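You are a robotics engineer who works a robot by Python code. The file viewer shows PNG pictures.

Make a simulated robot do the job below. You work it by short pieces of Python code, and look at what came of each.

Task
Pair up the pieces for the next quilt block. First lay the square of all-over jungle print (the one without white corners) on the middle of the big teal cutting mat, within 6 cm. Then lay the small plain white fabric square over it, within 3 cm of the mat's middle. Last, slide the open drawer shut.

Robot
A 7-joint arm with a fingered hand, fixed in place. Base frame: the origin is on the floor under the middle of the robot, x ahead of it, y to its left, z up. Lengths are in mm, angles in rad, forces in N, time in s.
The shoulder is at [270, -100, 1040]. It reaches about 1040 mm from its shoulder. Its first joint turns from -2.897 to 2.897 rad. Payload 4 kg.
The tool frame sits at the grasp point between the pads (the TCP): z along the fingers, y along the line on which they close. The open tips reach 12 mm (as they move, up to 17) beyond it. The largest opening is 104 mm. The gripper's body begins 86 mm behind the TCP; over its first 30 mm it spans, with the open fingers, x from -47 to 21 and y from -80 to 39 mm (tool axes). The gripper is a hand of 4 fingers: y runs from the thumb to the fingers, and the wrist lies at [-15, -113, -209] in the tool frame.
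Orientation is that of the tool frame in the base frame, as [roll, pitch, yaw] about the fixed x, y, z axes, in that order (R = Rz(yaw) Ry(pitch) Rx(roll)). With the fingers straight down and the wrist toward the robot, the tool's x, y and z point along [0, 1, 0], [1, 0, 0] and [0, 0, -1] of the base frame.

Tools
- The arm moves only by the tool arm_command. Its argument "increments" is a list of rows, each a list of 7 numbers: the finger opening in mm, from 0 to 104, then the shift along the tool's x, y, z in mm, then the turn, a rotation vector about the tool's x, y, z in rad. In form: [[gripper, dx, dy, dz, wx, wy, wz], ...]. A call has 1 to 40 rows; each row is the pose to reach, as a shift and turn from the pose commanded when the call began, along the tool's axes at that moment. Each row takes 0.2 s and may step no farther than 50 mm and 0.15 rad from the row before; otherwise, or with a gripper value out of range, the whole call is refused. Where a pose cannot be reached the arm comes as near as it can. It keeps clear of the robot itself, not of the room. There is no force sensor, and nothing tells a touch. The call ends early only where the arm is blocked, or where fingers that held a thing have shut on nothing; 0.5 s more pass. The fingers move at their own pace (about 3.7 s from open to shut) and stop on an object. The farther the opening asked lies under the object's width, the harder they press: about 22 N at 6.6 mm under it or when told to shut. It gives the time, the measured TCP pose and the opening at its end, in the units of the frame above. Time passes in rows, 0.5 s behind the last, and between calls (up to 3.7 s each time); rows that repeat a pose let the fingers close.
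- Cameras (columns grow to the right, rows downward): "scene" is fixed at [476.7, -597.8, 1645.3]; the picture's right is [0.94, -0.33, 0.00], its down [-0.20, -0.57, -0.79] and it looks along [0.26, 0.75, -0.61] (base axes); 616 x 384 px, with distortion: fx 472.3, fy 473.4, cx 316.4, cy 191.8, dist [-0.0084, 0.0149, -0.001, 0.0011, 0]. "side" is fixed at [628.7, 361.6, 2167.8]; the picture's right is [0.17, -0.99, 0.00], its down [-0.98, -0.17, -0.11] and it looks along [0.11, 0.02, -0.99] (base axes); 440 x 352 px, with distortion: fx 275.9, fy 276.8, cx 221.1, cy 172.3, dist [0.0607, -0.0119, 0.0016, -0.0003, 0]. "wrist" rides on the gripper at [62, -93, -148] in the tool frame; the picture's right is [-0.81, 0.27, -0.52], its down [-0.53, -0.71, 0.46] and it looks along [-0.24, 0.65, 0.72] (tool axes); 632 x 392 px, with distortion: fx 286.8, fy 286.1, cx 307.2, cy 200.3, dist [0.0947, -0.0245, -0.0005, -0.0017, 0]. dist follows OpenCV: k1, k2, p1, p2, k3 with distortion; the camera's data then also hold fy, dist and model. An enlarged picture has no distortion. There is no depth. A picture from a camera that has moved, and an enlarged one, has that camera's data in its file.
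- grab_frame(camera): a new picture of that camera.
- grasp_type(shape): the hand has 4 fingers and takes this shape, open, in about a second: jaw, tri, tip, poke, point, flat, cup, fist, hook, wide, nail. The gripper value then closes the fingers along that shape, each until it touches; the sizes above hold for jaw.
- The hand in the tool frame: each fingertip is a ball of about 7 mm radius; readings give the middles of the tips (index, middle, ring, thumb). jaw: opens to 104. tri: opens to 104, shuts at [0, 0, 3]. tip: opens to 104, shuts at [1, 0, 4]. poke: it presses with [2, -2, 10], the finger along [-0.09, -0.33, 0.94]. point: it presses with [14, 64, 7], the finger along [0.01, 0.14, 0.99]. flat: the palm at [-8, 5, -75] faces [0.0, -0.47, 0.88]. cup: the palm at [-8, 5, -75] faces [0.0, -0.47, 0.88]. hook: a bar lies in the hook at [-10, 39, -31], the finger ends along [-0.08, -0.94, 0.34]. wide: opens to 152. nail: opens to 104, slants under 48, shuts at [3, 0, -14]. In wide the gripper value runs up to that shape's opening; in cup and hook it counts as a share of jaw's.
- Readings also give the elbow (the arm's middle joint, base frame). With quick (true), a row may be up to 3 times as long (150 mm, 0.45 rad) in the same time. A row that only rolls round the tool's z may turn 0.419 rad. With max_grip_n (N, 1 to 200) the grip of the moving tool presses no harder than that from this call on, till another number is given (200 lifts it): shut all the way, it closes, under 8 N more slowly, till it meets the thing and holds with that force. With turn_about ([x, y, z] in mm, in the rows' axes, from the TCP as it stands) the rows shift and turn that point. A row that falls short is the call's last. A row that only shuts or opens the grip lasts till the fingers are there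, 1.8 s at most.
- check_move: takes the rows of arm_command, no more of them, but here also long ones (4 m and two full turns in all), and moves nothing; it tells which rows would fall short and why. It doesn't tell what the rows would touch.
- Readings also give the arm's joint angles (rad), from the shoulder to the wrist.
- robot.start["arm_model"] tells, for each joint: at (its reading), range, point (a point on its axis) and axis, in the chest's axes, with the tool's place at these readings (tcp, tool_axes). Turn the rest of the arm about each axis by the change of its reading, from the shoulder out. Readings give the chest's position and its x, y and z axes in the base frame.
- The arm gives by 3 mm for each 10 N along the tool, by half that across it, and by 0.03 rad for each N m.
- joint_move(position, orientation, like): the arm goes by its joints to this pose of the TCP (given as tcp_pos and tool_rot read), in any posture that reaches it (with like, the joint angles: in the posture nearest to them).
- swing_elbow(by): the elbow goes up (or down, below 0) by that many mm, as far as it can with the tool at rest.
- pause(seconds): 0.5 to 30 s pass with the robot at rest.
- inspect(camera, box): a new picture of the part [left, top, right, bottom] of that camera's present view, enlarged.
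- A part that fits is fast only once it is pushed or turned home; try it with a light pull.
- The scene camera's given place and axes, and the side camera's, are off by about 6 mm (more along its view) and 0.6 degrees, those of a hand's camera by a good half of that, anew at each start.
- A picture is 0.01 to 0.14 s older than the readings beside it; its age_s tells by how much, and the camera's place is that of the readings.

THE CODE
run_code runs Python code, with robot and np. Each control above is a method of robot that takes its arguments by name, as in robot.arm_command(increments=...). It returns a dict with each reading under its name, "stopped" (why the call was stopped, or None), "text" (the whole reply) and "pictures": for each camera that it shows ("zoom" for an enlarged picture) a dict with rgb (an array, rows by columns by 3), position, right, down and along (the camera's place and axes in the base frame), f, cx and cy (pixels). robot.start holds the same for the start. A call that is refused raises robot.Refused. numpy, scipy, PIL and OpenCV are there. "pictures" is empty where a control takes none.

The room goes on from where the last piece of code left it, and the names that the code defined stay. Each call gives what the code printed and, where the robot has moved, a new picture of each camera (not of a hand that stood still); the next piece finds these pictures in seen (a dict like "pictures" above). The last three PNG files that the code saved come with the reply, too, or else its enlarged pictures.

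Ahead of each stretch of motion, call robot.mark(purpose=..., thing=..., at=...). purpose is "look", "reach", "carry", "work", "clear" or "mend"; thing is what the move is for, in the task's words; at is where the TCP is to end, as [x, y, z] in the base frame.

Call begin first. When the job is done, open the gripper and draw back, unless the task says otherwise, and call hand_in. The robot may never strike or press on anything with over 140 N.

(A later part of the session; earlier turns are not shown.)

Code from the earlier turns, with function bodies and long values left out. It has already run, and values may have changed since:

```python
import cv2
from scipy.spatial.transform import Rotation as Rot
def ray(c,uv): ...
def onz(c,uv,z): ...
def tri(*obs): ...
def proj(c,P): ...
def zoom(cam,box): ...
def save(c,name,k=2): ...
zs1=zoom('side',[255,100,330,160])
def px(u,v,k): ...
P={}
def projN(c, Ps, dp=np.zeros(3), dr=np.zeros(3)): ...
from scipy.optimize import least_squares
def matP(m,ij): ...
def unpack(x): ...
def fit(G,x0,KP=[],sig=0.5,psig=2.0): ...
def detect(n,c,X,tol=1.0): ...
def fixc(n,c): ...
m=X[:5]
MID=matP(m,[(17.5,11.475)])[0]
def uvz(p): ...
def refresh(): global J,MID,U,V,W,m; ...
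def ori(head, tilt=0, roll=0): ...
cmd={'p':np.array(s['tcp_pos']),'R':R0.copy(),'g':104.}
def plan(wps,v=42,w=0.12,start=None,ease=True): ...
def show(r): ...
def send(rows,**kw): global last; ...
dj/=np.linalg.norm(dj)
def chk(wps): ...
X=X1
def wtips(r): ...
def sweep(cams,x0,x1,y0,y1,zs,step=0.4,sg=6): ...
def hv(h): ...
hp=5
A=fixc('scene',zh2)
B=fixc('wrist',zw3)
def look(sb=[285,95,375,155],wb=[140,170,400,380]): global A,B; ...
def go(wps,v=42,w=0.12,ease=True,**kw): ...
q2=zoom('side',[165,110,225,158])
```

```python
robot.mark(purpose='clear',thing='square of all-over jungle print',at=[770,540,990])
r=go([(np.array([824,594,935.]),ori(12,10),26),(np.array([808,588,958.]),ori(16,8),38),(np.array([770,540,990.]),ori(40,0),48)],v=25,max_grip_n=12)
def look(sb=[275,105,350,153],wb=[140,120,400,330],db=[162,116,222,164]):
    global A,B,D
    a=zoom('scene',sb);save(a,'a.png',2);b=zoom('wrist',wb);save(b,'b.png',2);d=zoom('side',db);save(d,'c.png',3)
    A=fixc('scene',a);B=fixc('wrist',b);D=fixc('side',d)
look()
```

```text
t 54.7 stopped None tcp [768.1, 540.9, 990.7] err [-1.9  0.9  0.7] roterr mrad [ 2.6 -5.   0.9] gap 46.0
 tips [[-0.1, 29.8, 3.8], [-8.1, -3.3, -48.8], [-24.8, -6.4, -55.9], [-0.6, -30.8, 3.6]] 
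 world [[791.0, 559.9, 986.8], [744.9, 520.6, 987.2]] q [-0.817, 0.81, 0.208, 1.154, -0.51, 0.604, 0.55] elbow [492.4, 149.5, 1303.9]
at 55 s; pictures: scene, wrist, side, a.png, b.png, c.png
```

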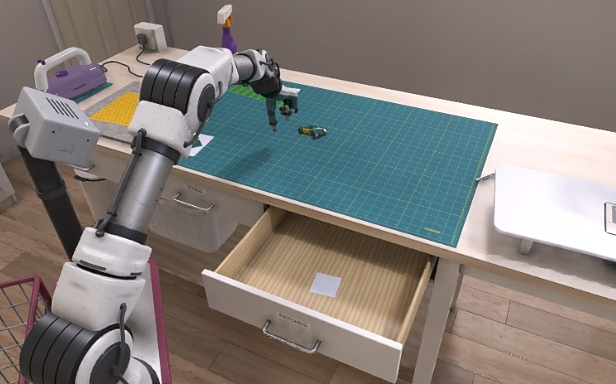

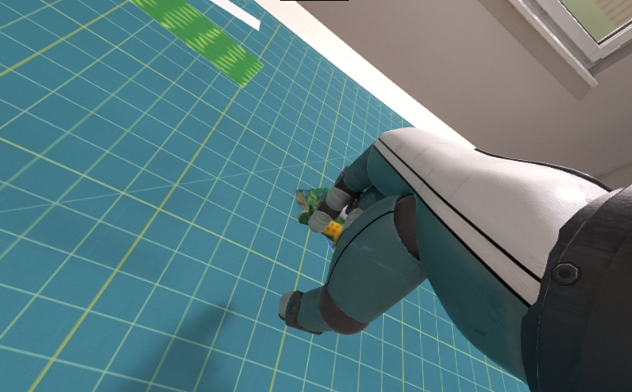

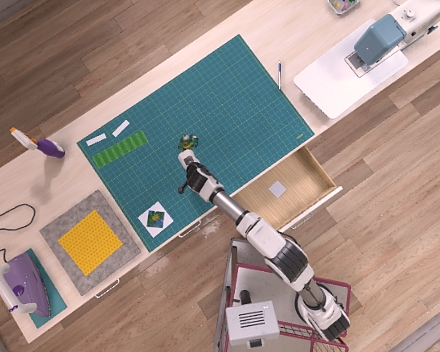

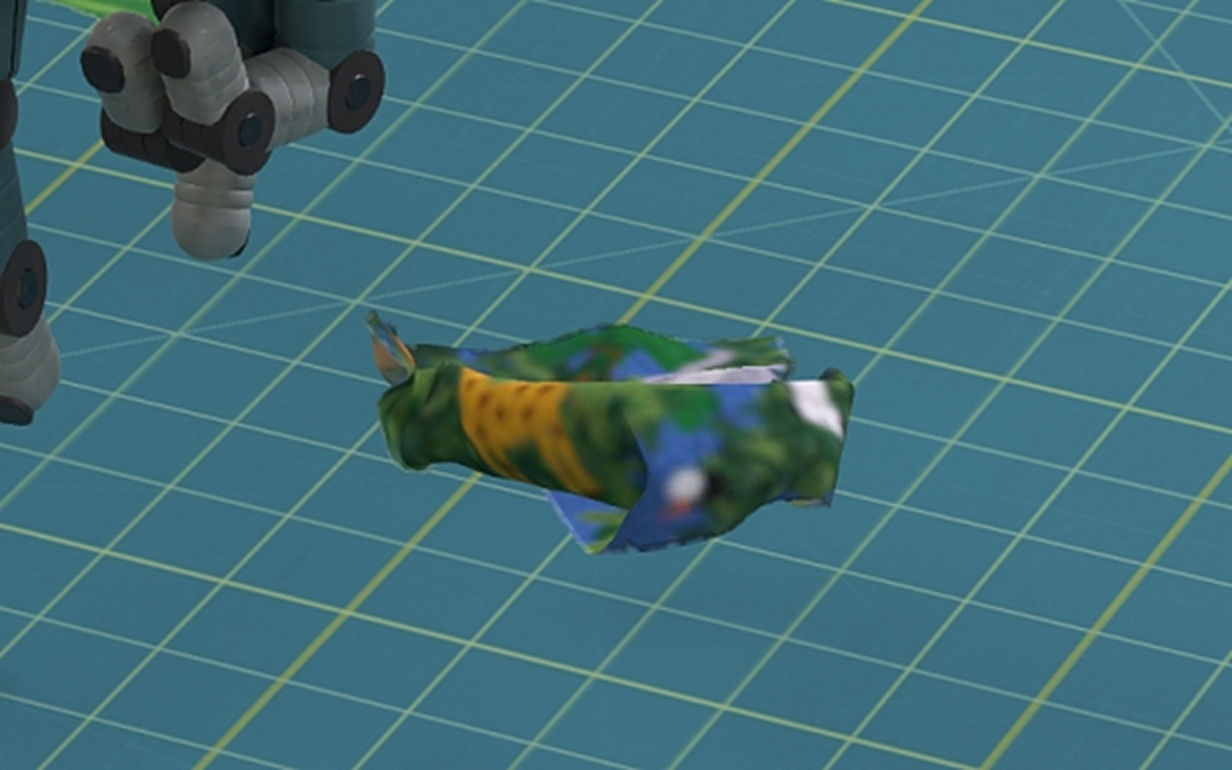

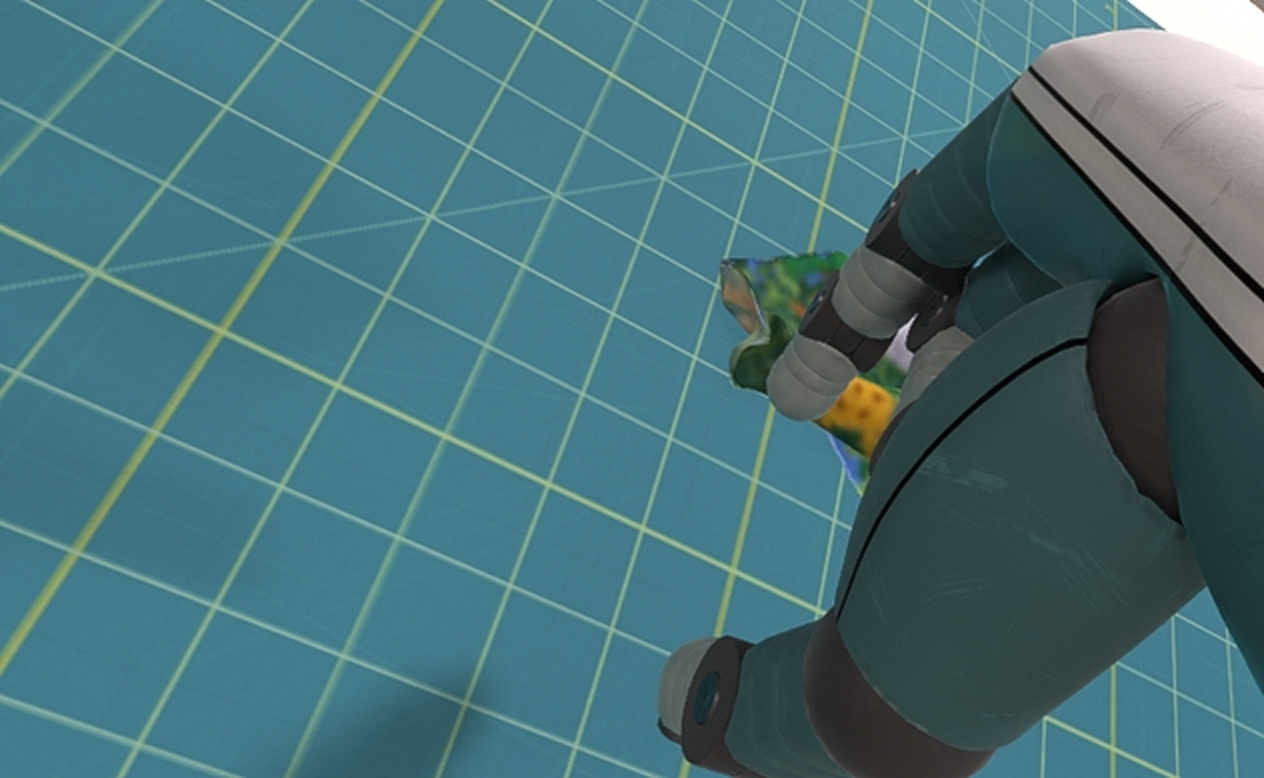

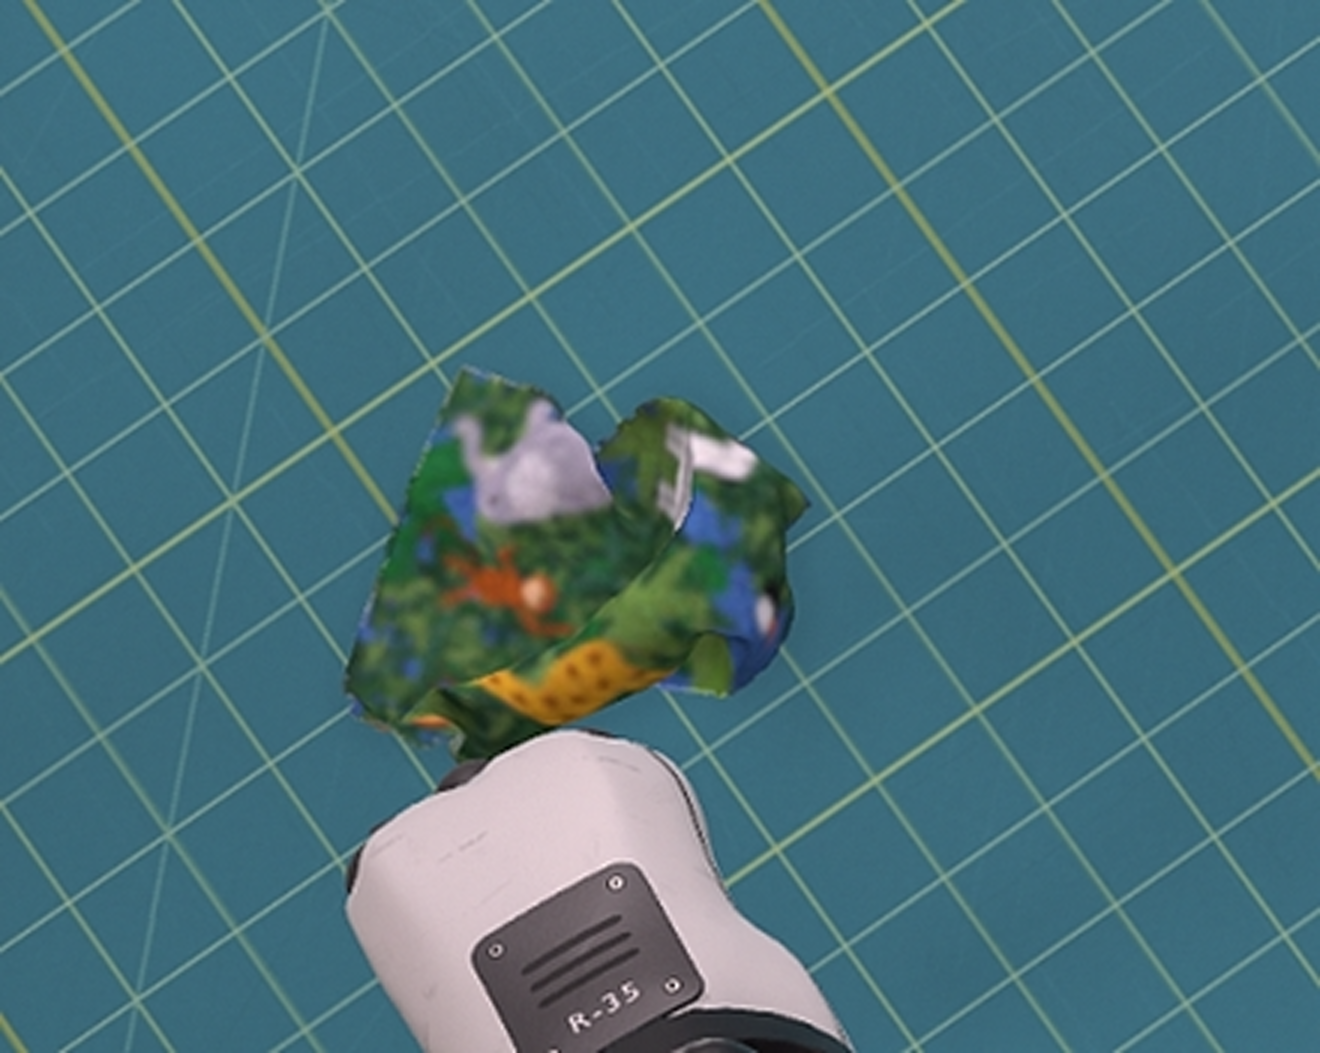

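```python
F=fixc('side',zs1)
def mat_(u,v): # material coords: a along j1->j2, b along j1->j4
    p=onz(F,px(u,v,2),917)-P['j1'];return np.array([p@dj,p@np.array([dj[1],-dj[0],0])])
for n,a,d,f in [('j2',(780,338),(464,367),(241,182)),('j3',(831,503),(811,503),(517,259)),('fold',(592,553),(722,695),(467,440)),('toucan2',(683,485),(765,612),(459,371)),('j1',(372,310),(352,712),(166,447)),('zebra',(818,405),(720,455),(445,287)),('giraffe',(505,405),(580,675),(340,395)),('edge in',(550,492),(662,686),(455,490))]:
    print(n,*tri((A,px(*a,2)),(D,px(*d,3))),mat_(*f))
for n,d,f in [('monkey',(535,593),(292,303)),('eleph',(525,485),(290,245)),('j2in',(490,405),(262,205)),('green',(708,665),(445,440))]: print(n,onz(D,px(*d,3),919),mat_(*f))
def topview(c,cx,cy,half=100,z=917,k=5,name='t.png',pts=[]):
    xs=np.arange(cx+half,cx-half,-1/k);ys=np.arange(cy+half,cy-half,-1/k);YY,XX=np.meshgrid(ys,xs)
    uv=projN(c,np.c_[XX.ravel(),YY.ravel(),np.full(XX.size,z)]).astype(np.float32).reshape(*XX.shape,2)
    im=cv2.remap(np.ascontiguousarray(c['rgb']),uv[...,0],uv[...,1],cv2.INTER_CUBIC)
    for x in range(int(cx-half)//20*20+20,int(cx+half),20):
        v=int((cx+half-x)*k);cv2.putText(im,str(x),(2,v+5),0,.5,(255,255,255),1)
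        for y in range(int(cy-half)//20*20+20,int(cy+half),20):
            u=int((cy+half-y)*k);cv2.circle(im,(u,v),2,(255,255,255),-1);cv2.putText(im,str(y),(u-15,14),0,.5,(255,255,255),1)
    for p in pts: cv2.circle(im,(int((cy+half-p[1])*k),int((cx+half-p[0])*k)),7*k,(255,0,0),1)
    save(im,name,1)
topview(D,880,560,pts=[MID])
```

```text
j2 [916.6 598.1 916.7] [0.4, 0.4] [111.8   0.3]
j3 [897.5 519.4 928.4] [0.5, 0.5] [112.  113.1]
fold [855.6 531.7 919.7] [0.0, 0.0] [ 35.9 112.6]
toucan2 [871.1 524.  935.4] [0.3, 0.3] [ 61.8 102.6]
j1 [836.6 604.  935.7] [0.2, 0.2] [ 0.1 -0. ]
zebra [902.2 538.6 937.6] [0.3, 0.3] [93.1 88.7]
giraffe [850.  559.2 937.4] [1.6, 1.6] [39.4 60.1]
edge in [852.9 543.6 926.8] [1.2, 1.2] [ 15.2 113.2]
monkey [870.6 574.3 919. ] [69.9 32.4]
eleph [892.9 580.5 919. ] [92.4 25.6]
j2in [908.5 590.9 919. ] [105.   10.7]
green [861.5 535.8 919. ] [ 33.4 104.3]
at 55 s; pictures: t.png
```

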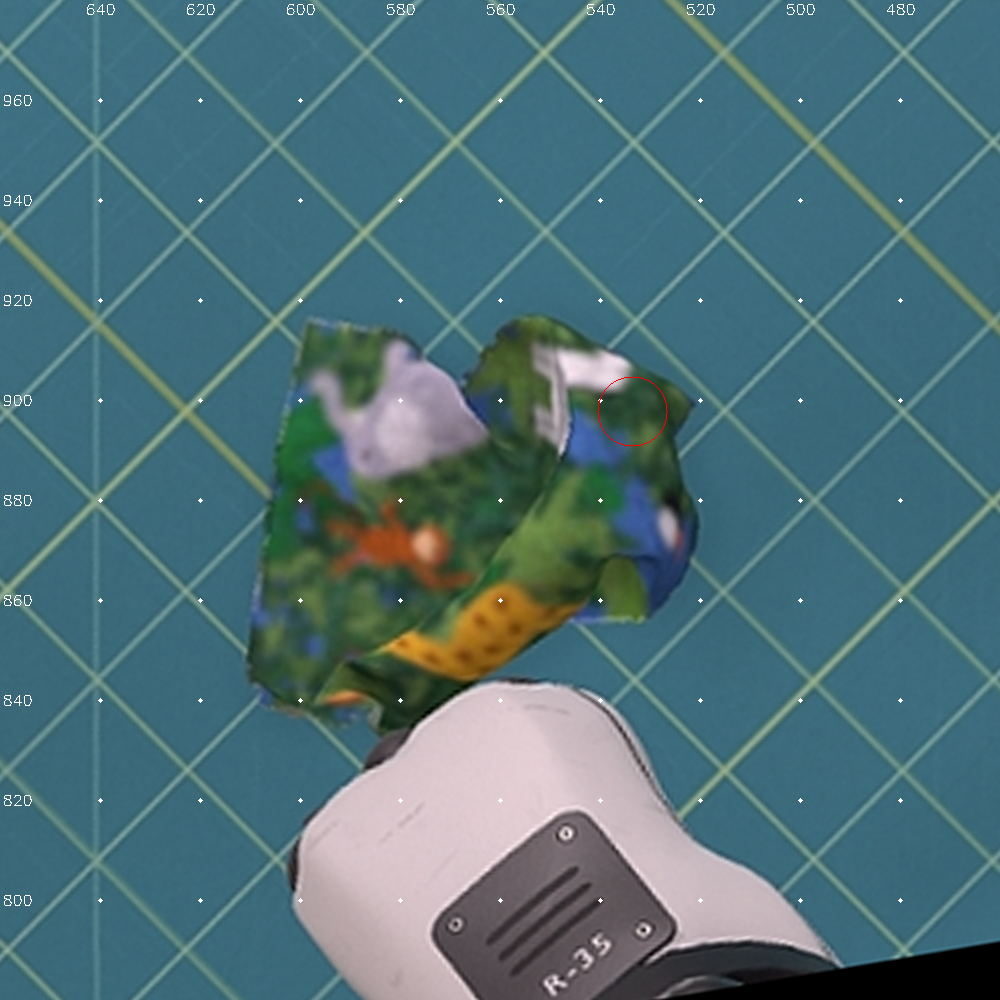

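```python
def local_mat():
    w=robot.grab_frame(camera='wrist')['pictures']['wrist'];g=detect('wrist',w,X);c=fixc('wrist',w)
    s_=least_squares(lambda d:(projN(c,matP(m+np.r_[d,0],g[2]))-g[3]).ravel(),np.zeros(4),x_scale=[1,1,1,.001])
    near=g[2].mean(0);return len(g[2]),(matP(m+np.r_[s_.x,0],[near])-matP(m,[near]))[0]
print(local_mat())
OFF=np.array([-1.0,0.7,0])
def two(th,ix,z,tilt=-1.2,roll=0):
    th=np.array(th,float);ix=np.array(ix,float);d=ix-th;h=np.degrees(np.arctan2(d[1],d[0]))
    return (np.r_[(th+ix)/2,z]-OFF,ori(h,tilt,roll),float(np.clip(np.linalg.norm(d)-14,0,104)))
a=two((859,535),(897,583),924)
robot.mark(purpose='mend',thing='square of all-over jungle print',at=a[0].round(1).tolist())
rows=plan([two((835,520),(872,566),972),two((850,526),(888,574),950)],v=28,ease=False)
def row(p,R,g): return np.r_[g,cmd['R'].T@(np.array(p)-cmd['p']),Rot.from_matrix(cmd['R'].T@R).as_rotvec()].tolist()
rows+=[row(*two((854,530),(892,578),938)),row(*two((858,534),(896,582),931)),row(*two((859,535),(897,583),927)),row(*a)]
t=robot.check_move(increments=rows)['text'];print(t)
assert t.startswith('every')
r=send(rows)
look(wb=[190,160,420,350])
```

```text
(163, array([ 0.5,  2.6, -1.7]))
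every row is in reach
fingertips at the last pose, as now bent (base frame): [[897.0, 581.0, 921.0], [883.0, 551.0, 973.0], [894.0, 538.0, 981.0], [859.0, 534.0, 923.0]]
t 56.8 stopped None tcp [880.0, 559.1, 927.7] err [1.  0.8 3.7] roterr mrad [-1.4 -1.  -2. ] gap 47.1
 tips [[-0.1, 29.8, 3.8], [-8.1, -3.3, -48.8], [-24.8, -6.4, -55.9], [-0.6, -30.8, 3.6]] 
 world [[898.5, 582.4, 923.3], [861.4, 534.5, 924.7]] q [-0.693, 1.22, 0.44, 0.52, -0.422, 0.819, 0.009] elbow [572.9, 177.0, 1153.6]
at 57 s; pictures: scene, wrist, side, a.png, b.png, c.png
```

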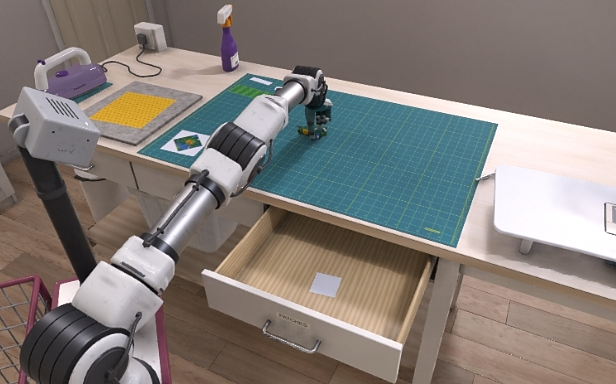

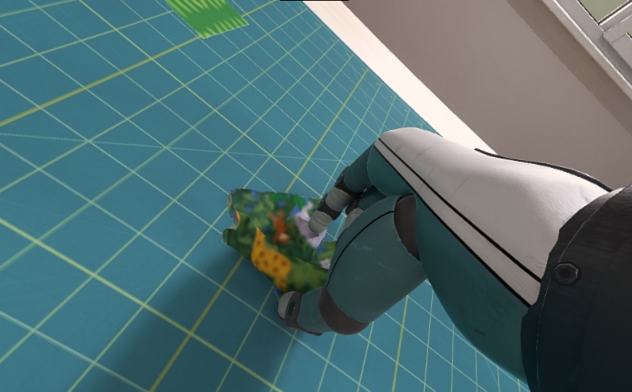

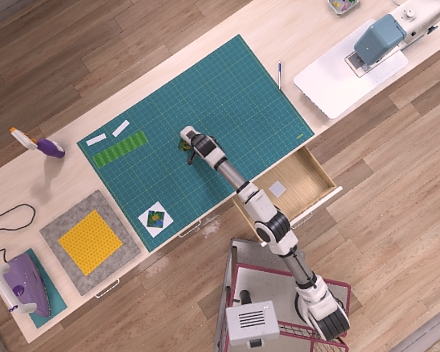

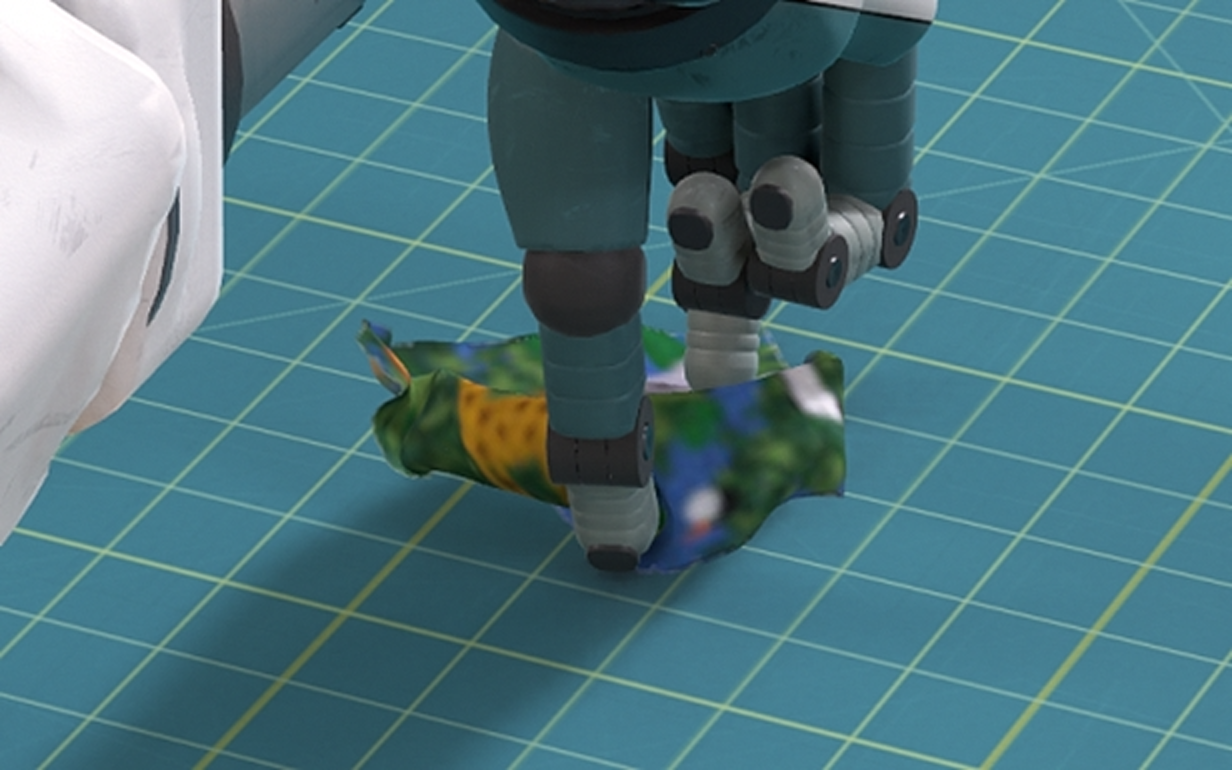

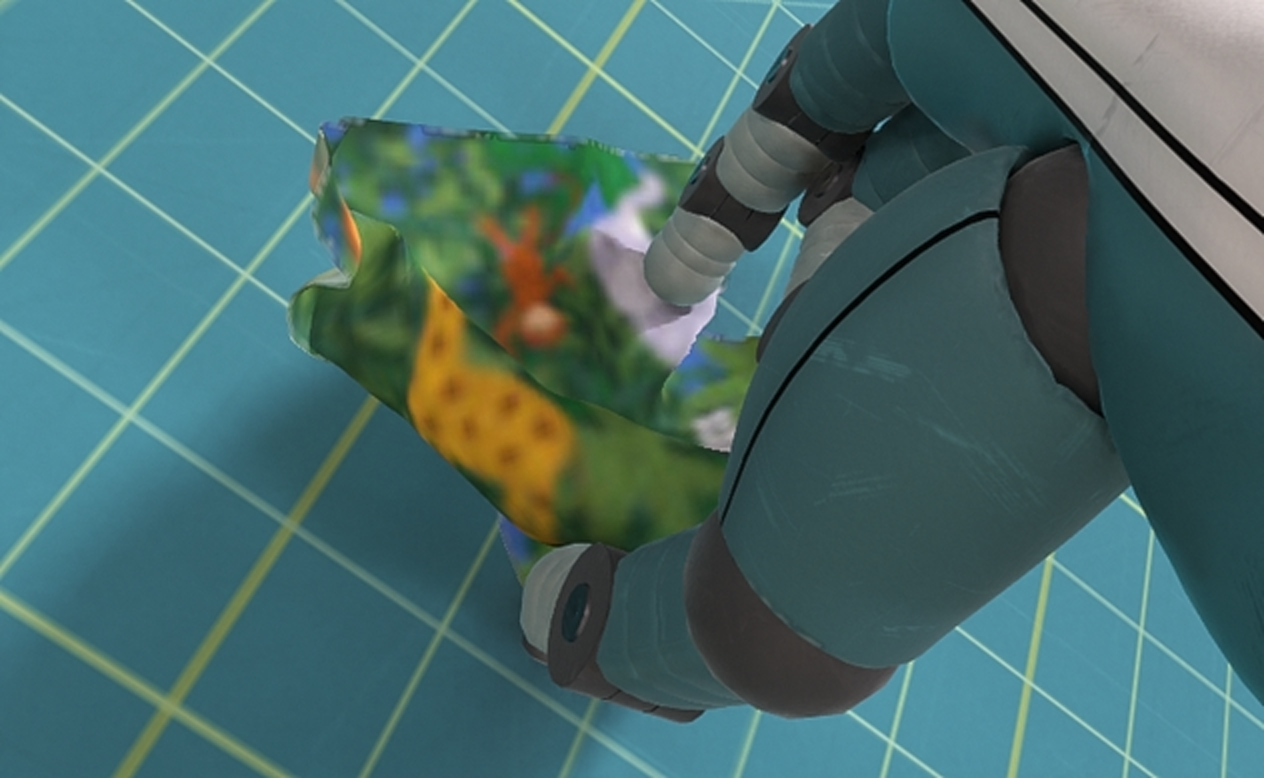

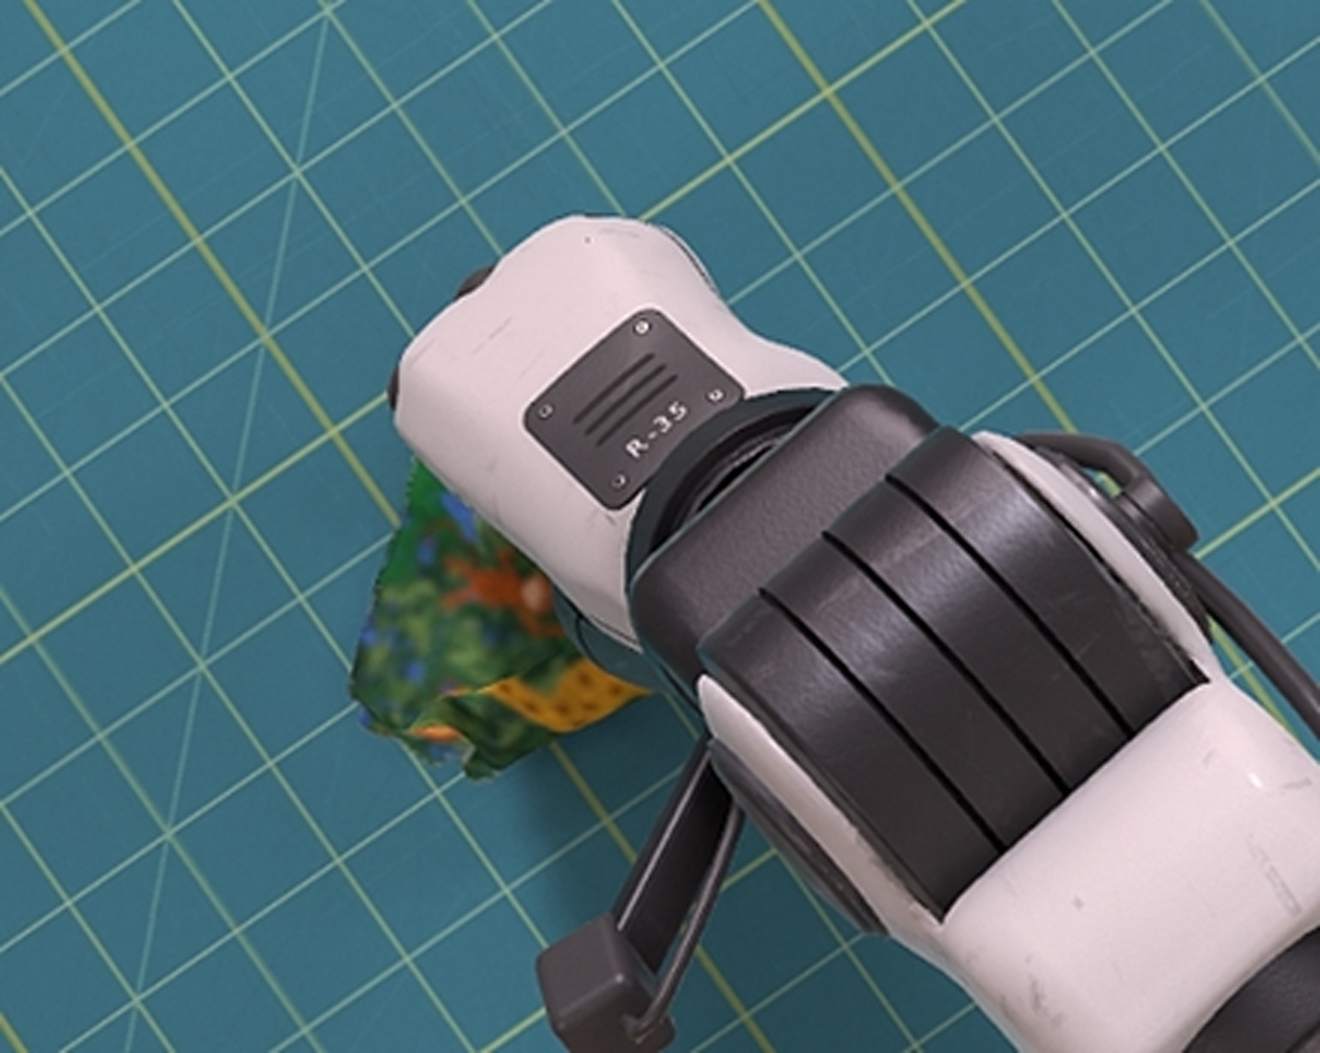

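```python
h=np.degrees(np.arctan2(48,38))
r=go([(cmd['p']+[0,-3,-1.2],ori(h,-0.7),93)],ease=False)
look(wb=[170,130,430,370])
```

```text
t 59.5 stopped None tcp [878.8, 554.5, 925.8] err [-0.2 -0.8  3. ] roterr mrad [-2.6 -3.  -1. ] gap 91.0
 tips [[-0.4, 57.8, 1.5], [-8.1, -3.3, -48.8], [-24.8, -6.4, -55.9], [1.3, -53.8, 2.6]] 
 world [[914.9, 599.6, 923.7], [844.4, 513.1, 923.7]] q [-0.681, 1.199, 0.436, 0.576, -0.424, 0.778, 0.019] elbow [574.4, 168.0, 1162.2]
at 60 s; pictures: scene, wrist, side, a.png, b.png, c.png
```

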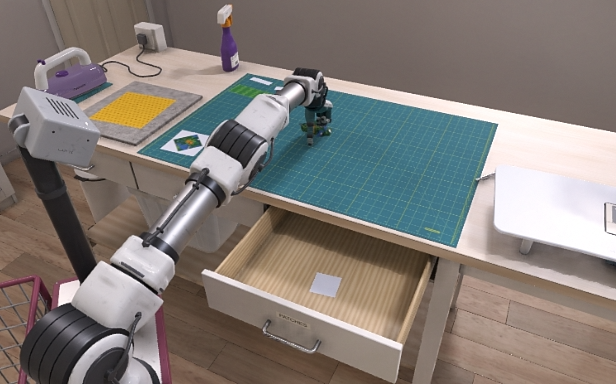

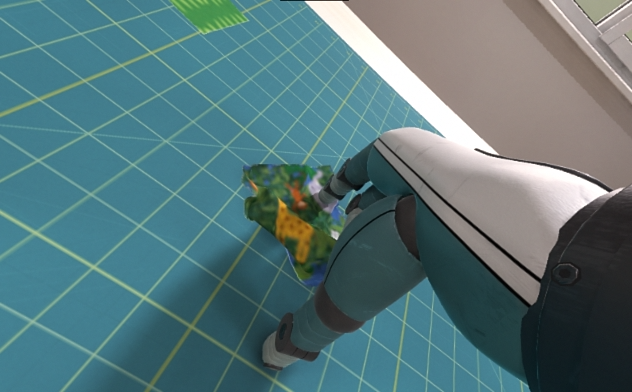

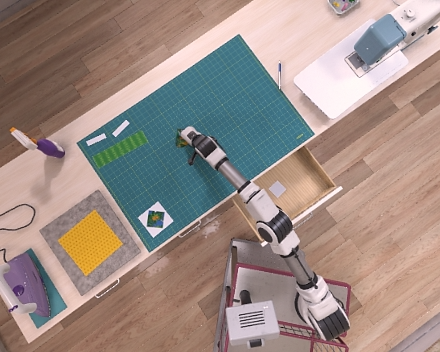

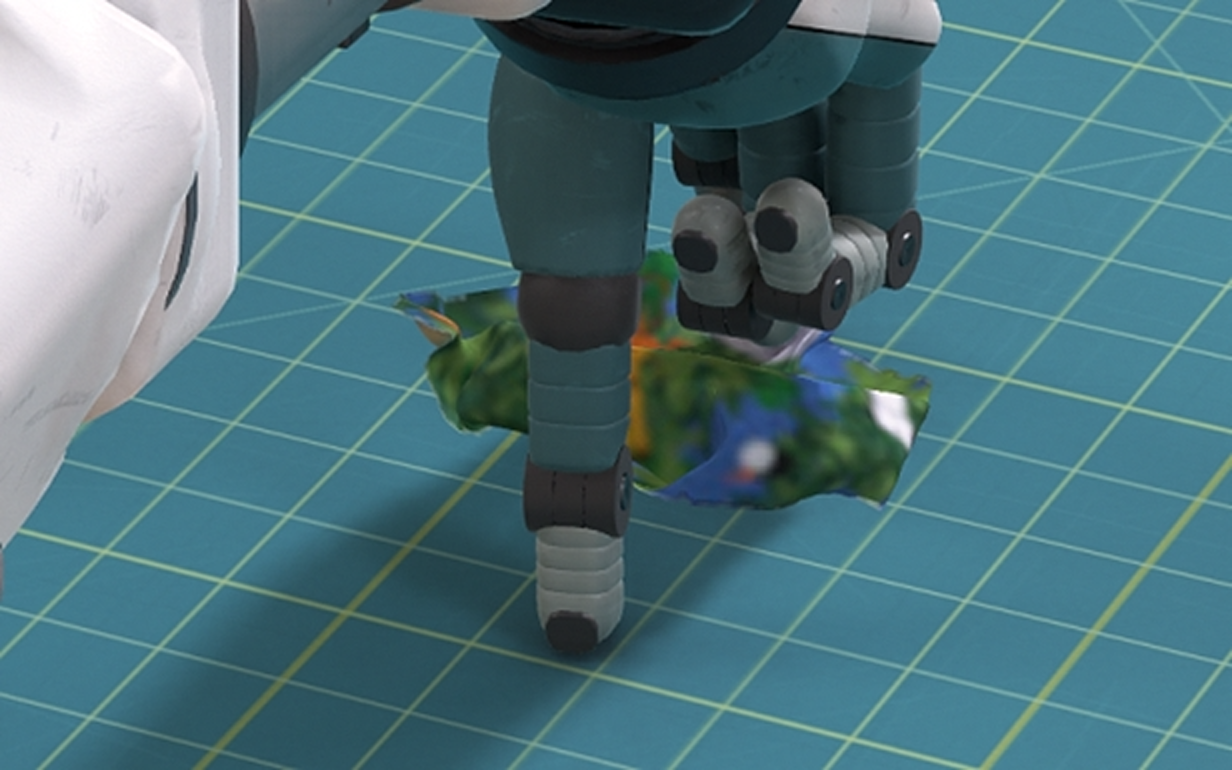

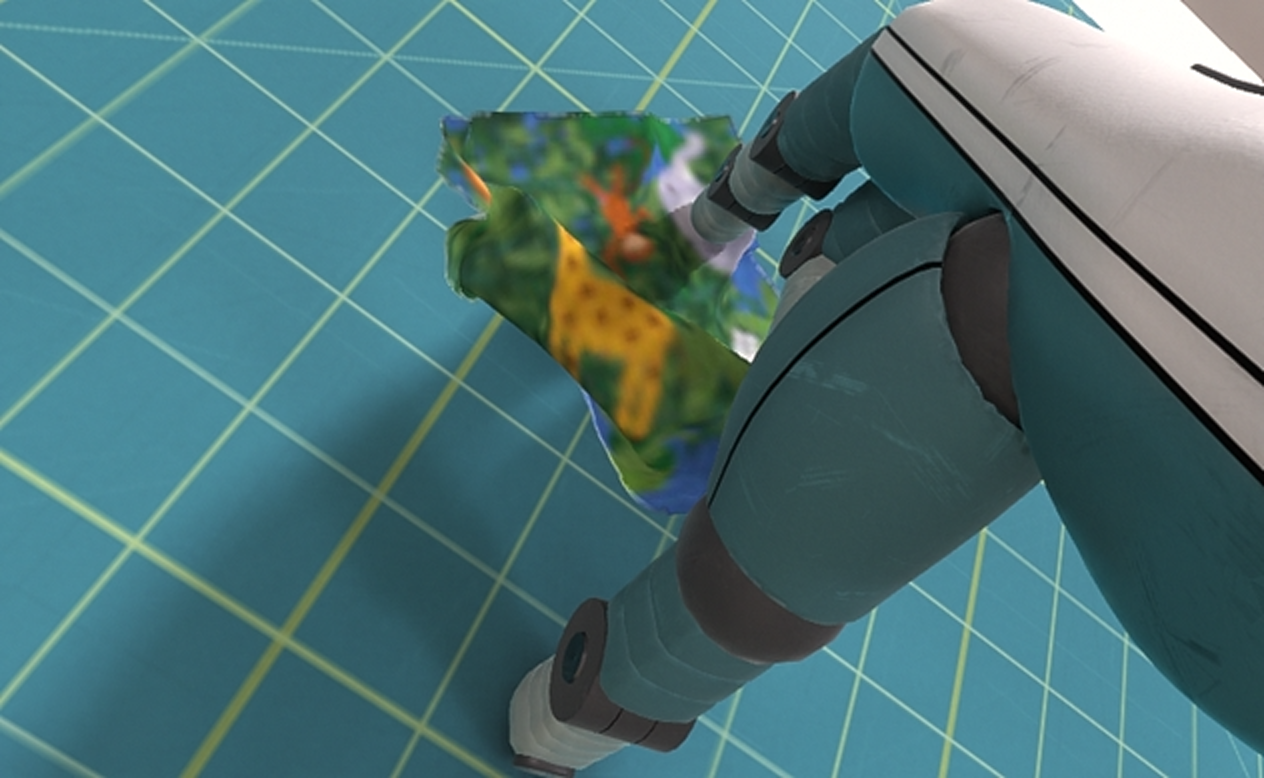

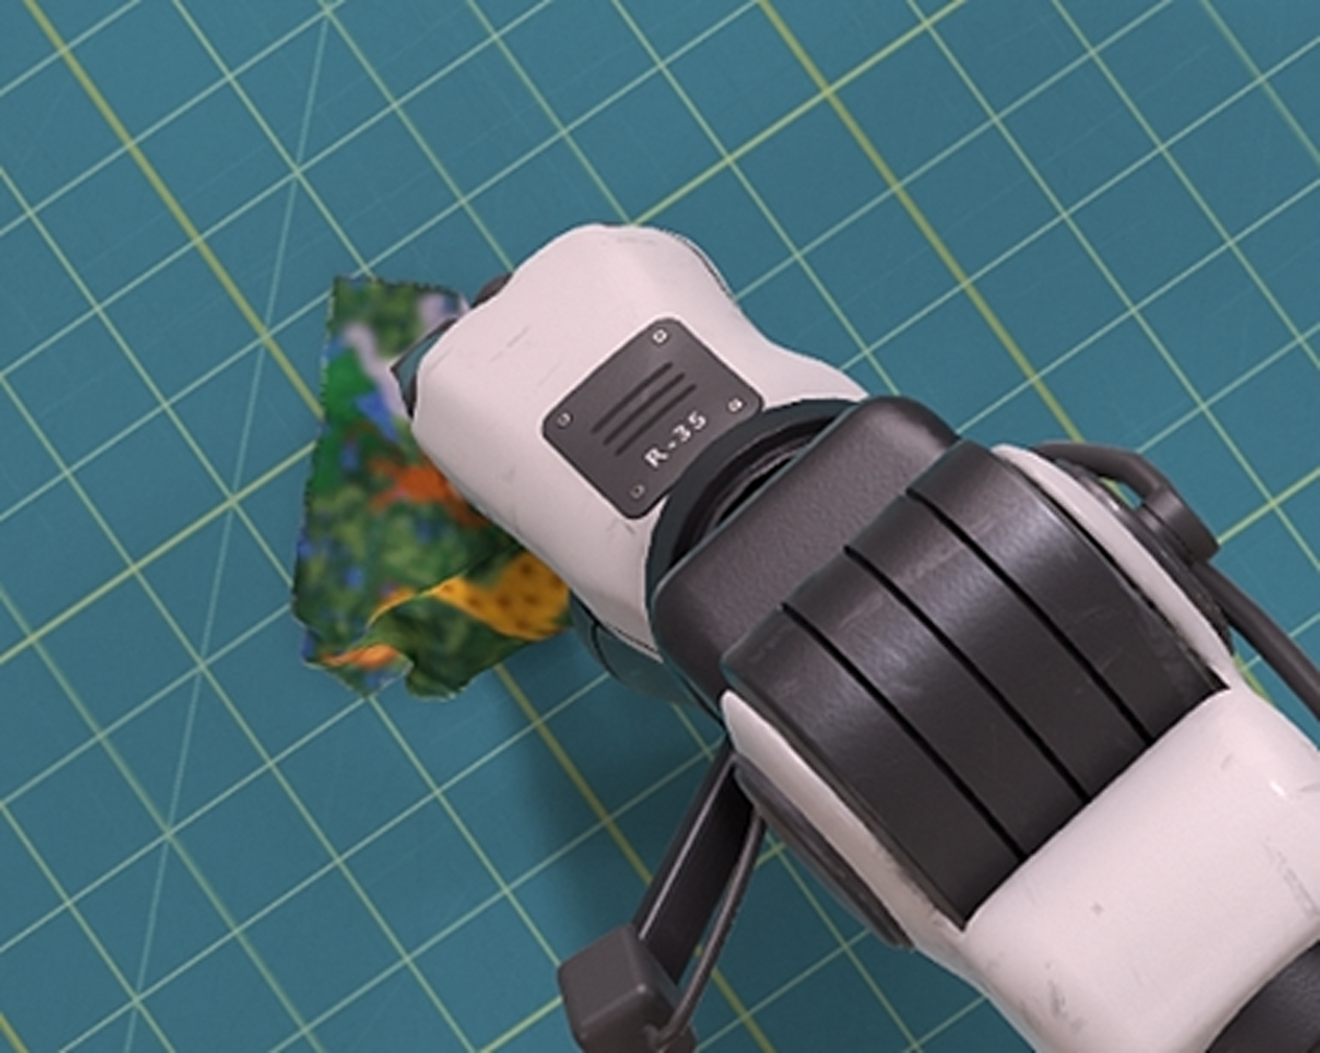

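```python
b2=zoom('wrist',[225,150,365,300]);save(b2['rgb'][:,130:500],'b.png',3);B2=fixc('wrist',b2)
for n,a,b in [('j1',(398,298),(441,120)),('loopL',(428,362),(447,235)),('loopBottom',(468,430),(465,297)),('rightfold',(668,499),(640,503))]:
    print(n,*tri((A,px(*a,2)),(B,px(*b,2))))
print('j1',*tri((D,px(305,662,3)),(B,px(441,120,2))))
print('giraffe',*tri((D,px(520,590,3)),(B,px(600,320,2))))
print('loop',*tri((D,px(425,695,3)),(B,px(452,280,2))))
for n,b in [('hind foot',(632,430)),('green',(640,470)),('blue',(680,480)),('edge in',(585,395))]: print(n,onz(B,px(*b,2),918),onz(B,px(*b,2),928))
topview(B,890,570,half=80,k=6,name='t.png');topview(A,890,570,half=80,k=6,name='t2.png')
```

```text
j1 [846.3 618.7 928.3] [0.3, 0.3]
loopL [843.6 594.7 927.4] [1.2, 1.2]
loopBottom [849.1 586.5 916.3] [0.6, 0.6]
rightfold [872.7 541.  921.3] [1.4, 1.4]
j1 [845.6 617.1 930.1] [0.7, 0.7]
giraffe [869.1 575.5 927.9] [0.4, 0.4]
loop [847.4 592.9 912.7] [1.5, 1.5]
hind foot [876.1 555.1 918. ] [869.3 553.2 928. ]
green [875.3 547.2 918. ] [868.6 545.8 928. ]
blue [883.8 543.7 918. ] [876.5 542.5 928. ]
edge in [867.7 563.5 918. ] [861.5 561.  928. ]
at 60 s; pictures: b.png, t.png, t2.png
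```

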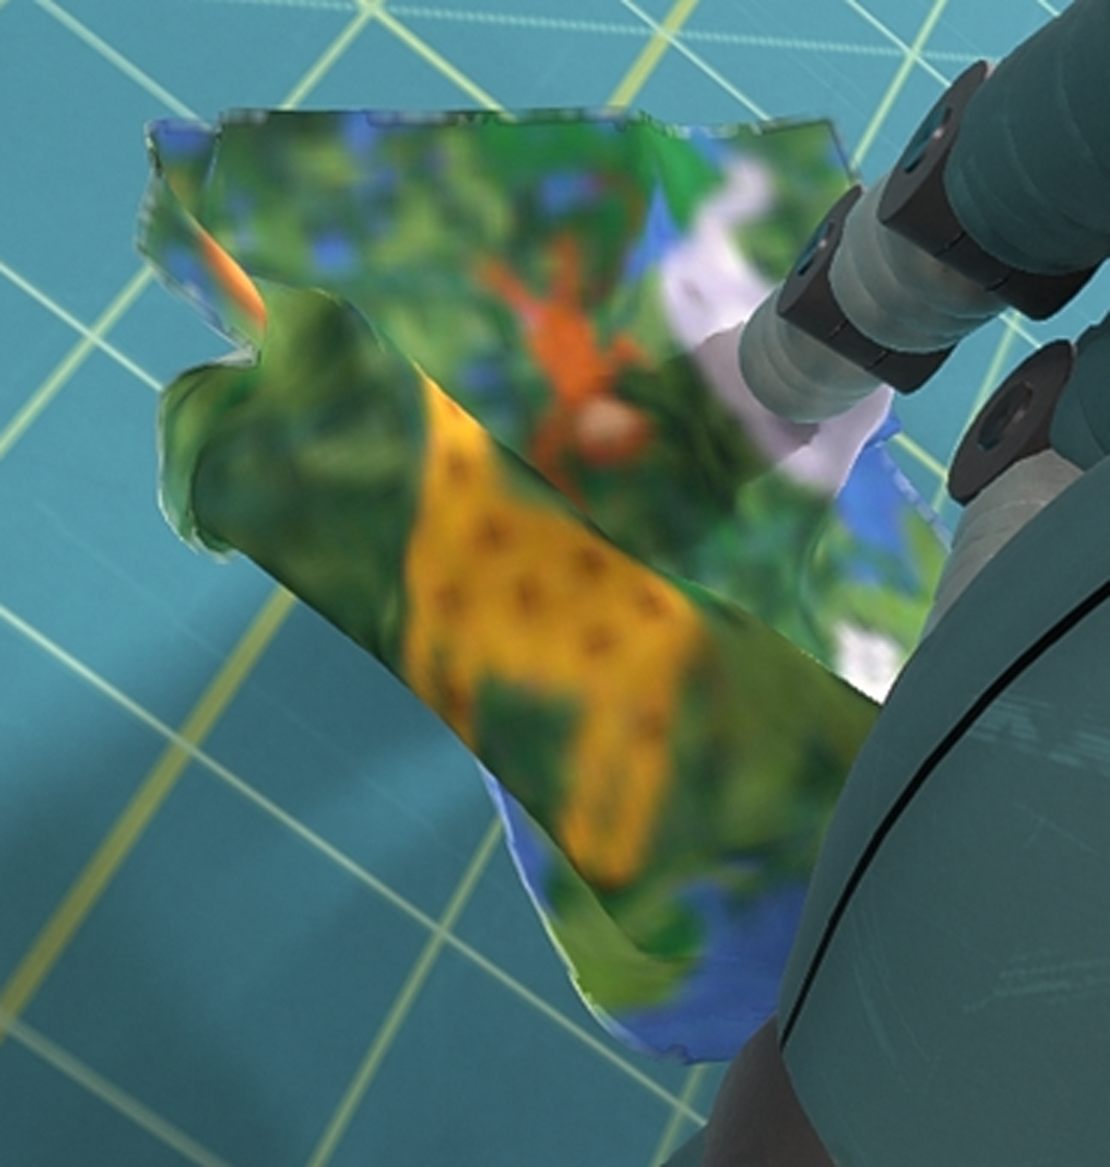

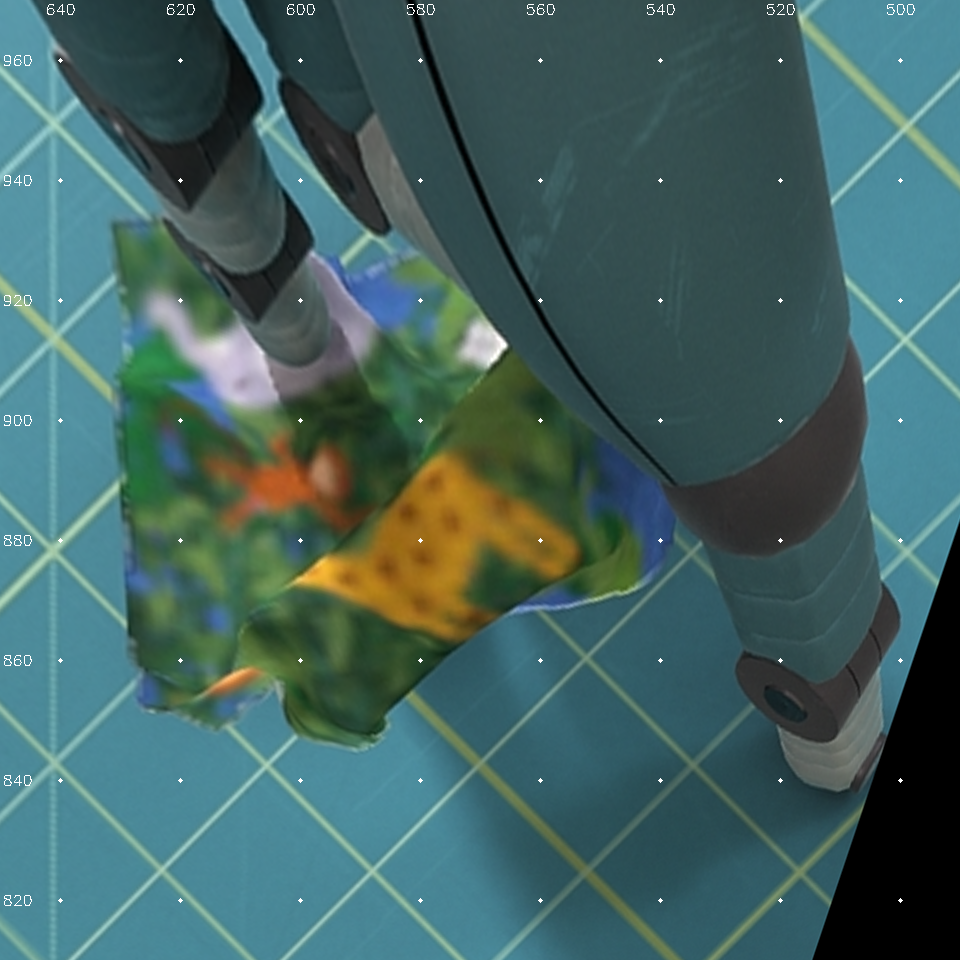

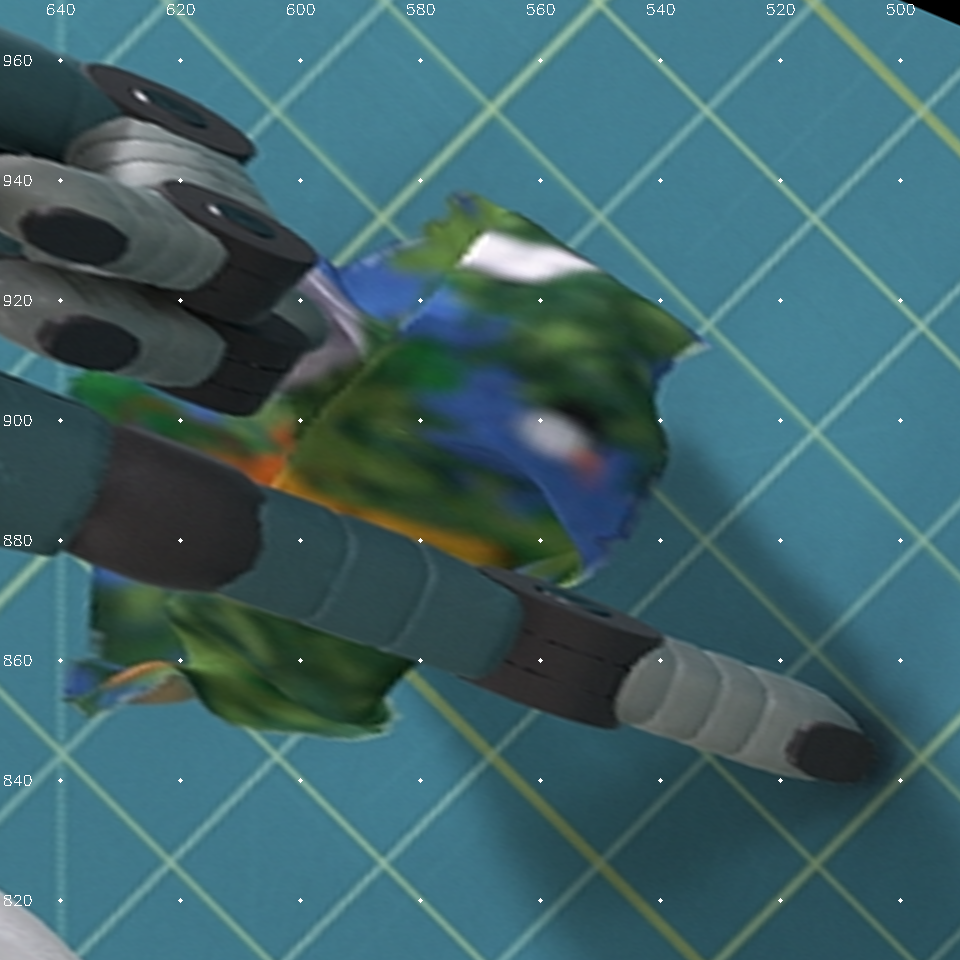

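```python
OFF=np.array([0.3,0,0])
def seq(wps,**kw):
    rows=[row(*w) for w in wps];t=robot.check_move(increments=rows)['text'];assert t.startswith('every'),t
    return send(rows,**kw)
th=(879,548);ix=(894,612)
robot.mark(purpose='mend',thing='square of all-over jungle print',at=two(th,ix,926)[0].round(1).tolist())
rows=plan([(cmd['p']+[0,0,26],cmd['R'],93),two(th,ix,950,-1,-20)],v=20,ease=False)
rows+=[row(*two(th,ix,z,-0.8,-20)) for z in (939,931,926,922.8)]
t=robot.check_move(increments=rows)['text'];print(t);assert t.startswith('every')
r=send(rows)
look(wb=[170,130,430,370])
```

```text
every row is in reach
fingertips at the last pose, as now bent (base frame): [[899.0, 636.0, 921.0], [876.0, 579.0, 972.0], [888.0, 573.0, 985.0], [874.0, 527.0, 922.0]]
t 62.6 stopped None tcp [885.1, 583.2, 927.3] err [-1.1  3.2  4.5] roterr mrad [-6.7 -0.9  7. ] gap 37.7
 tips [[0.3, 23.0, 3.3], [-9.2, -4.6, -51.4], [-25.6, -7.3, -59.3], [1.1, -18.7, 0.5]] 
 world [[891.3, 605.4, 924.0], [879.9, 565.2, 926.6]] q [-0.731, 1.257, 0.478, 0.469, -0.492, 0.747, -0.497] elbow [565.2, 189.1, 1136.4]
at 63 s; pictures: scene, wrist, side, a.png, b.png, c.png
```

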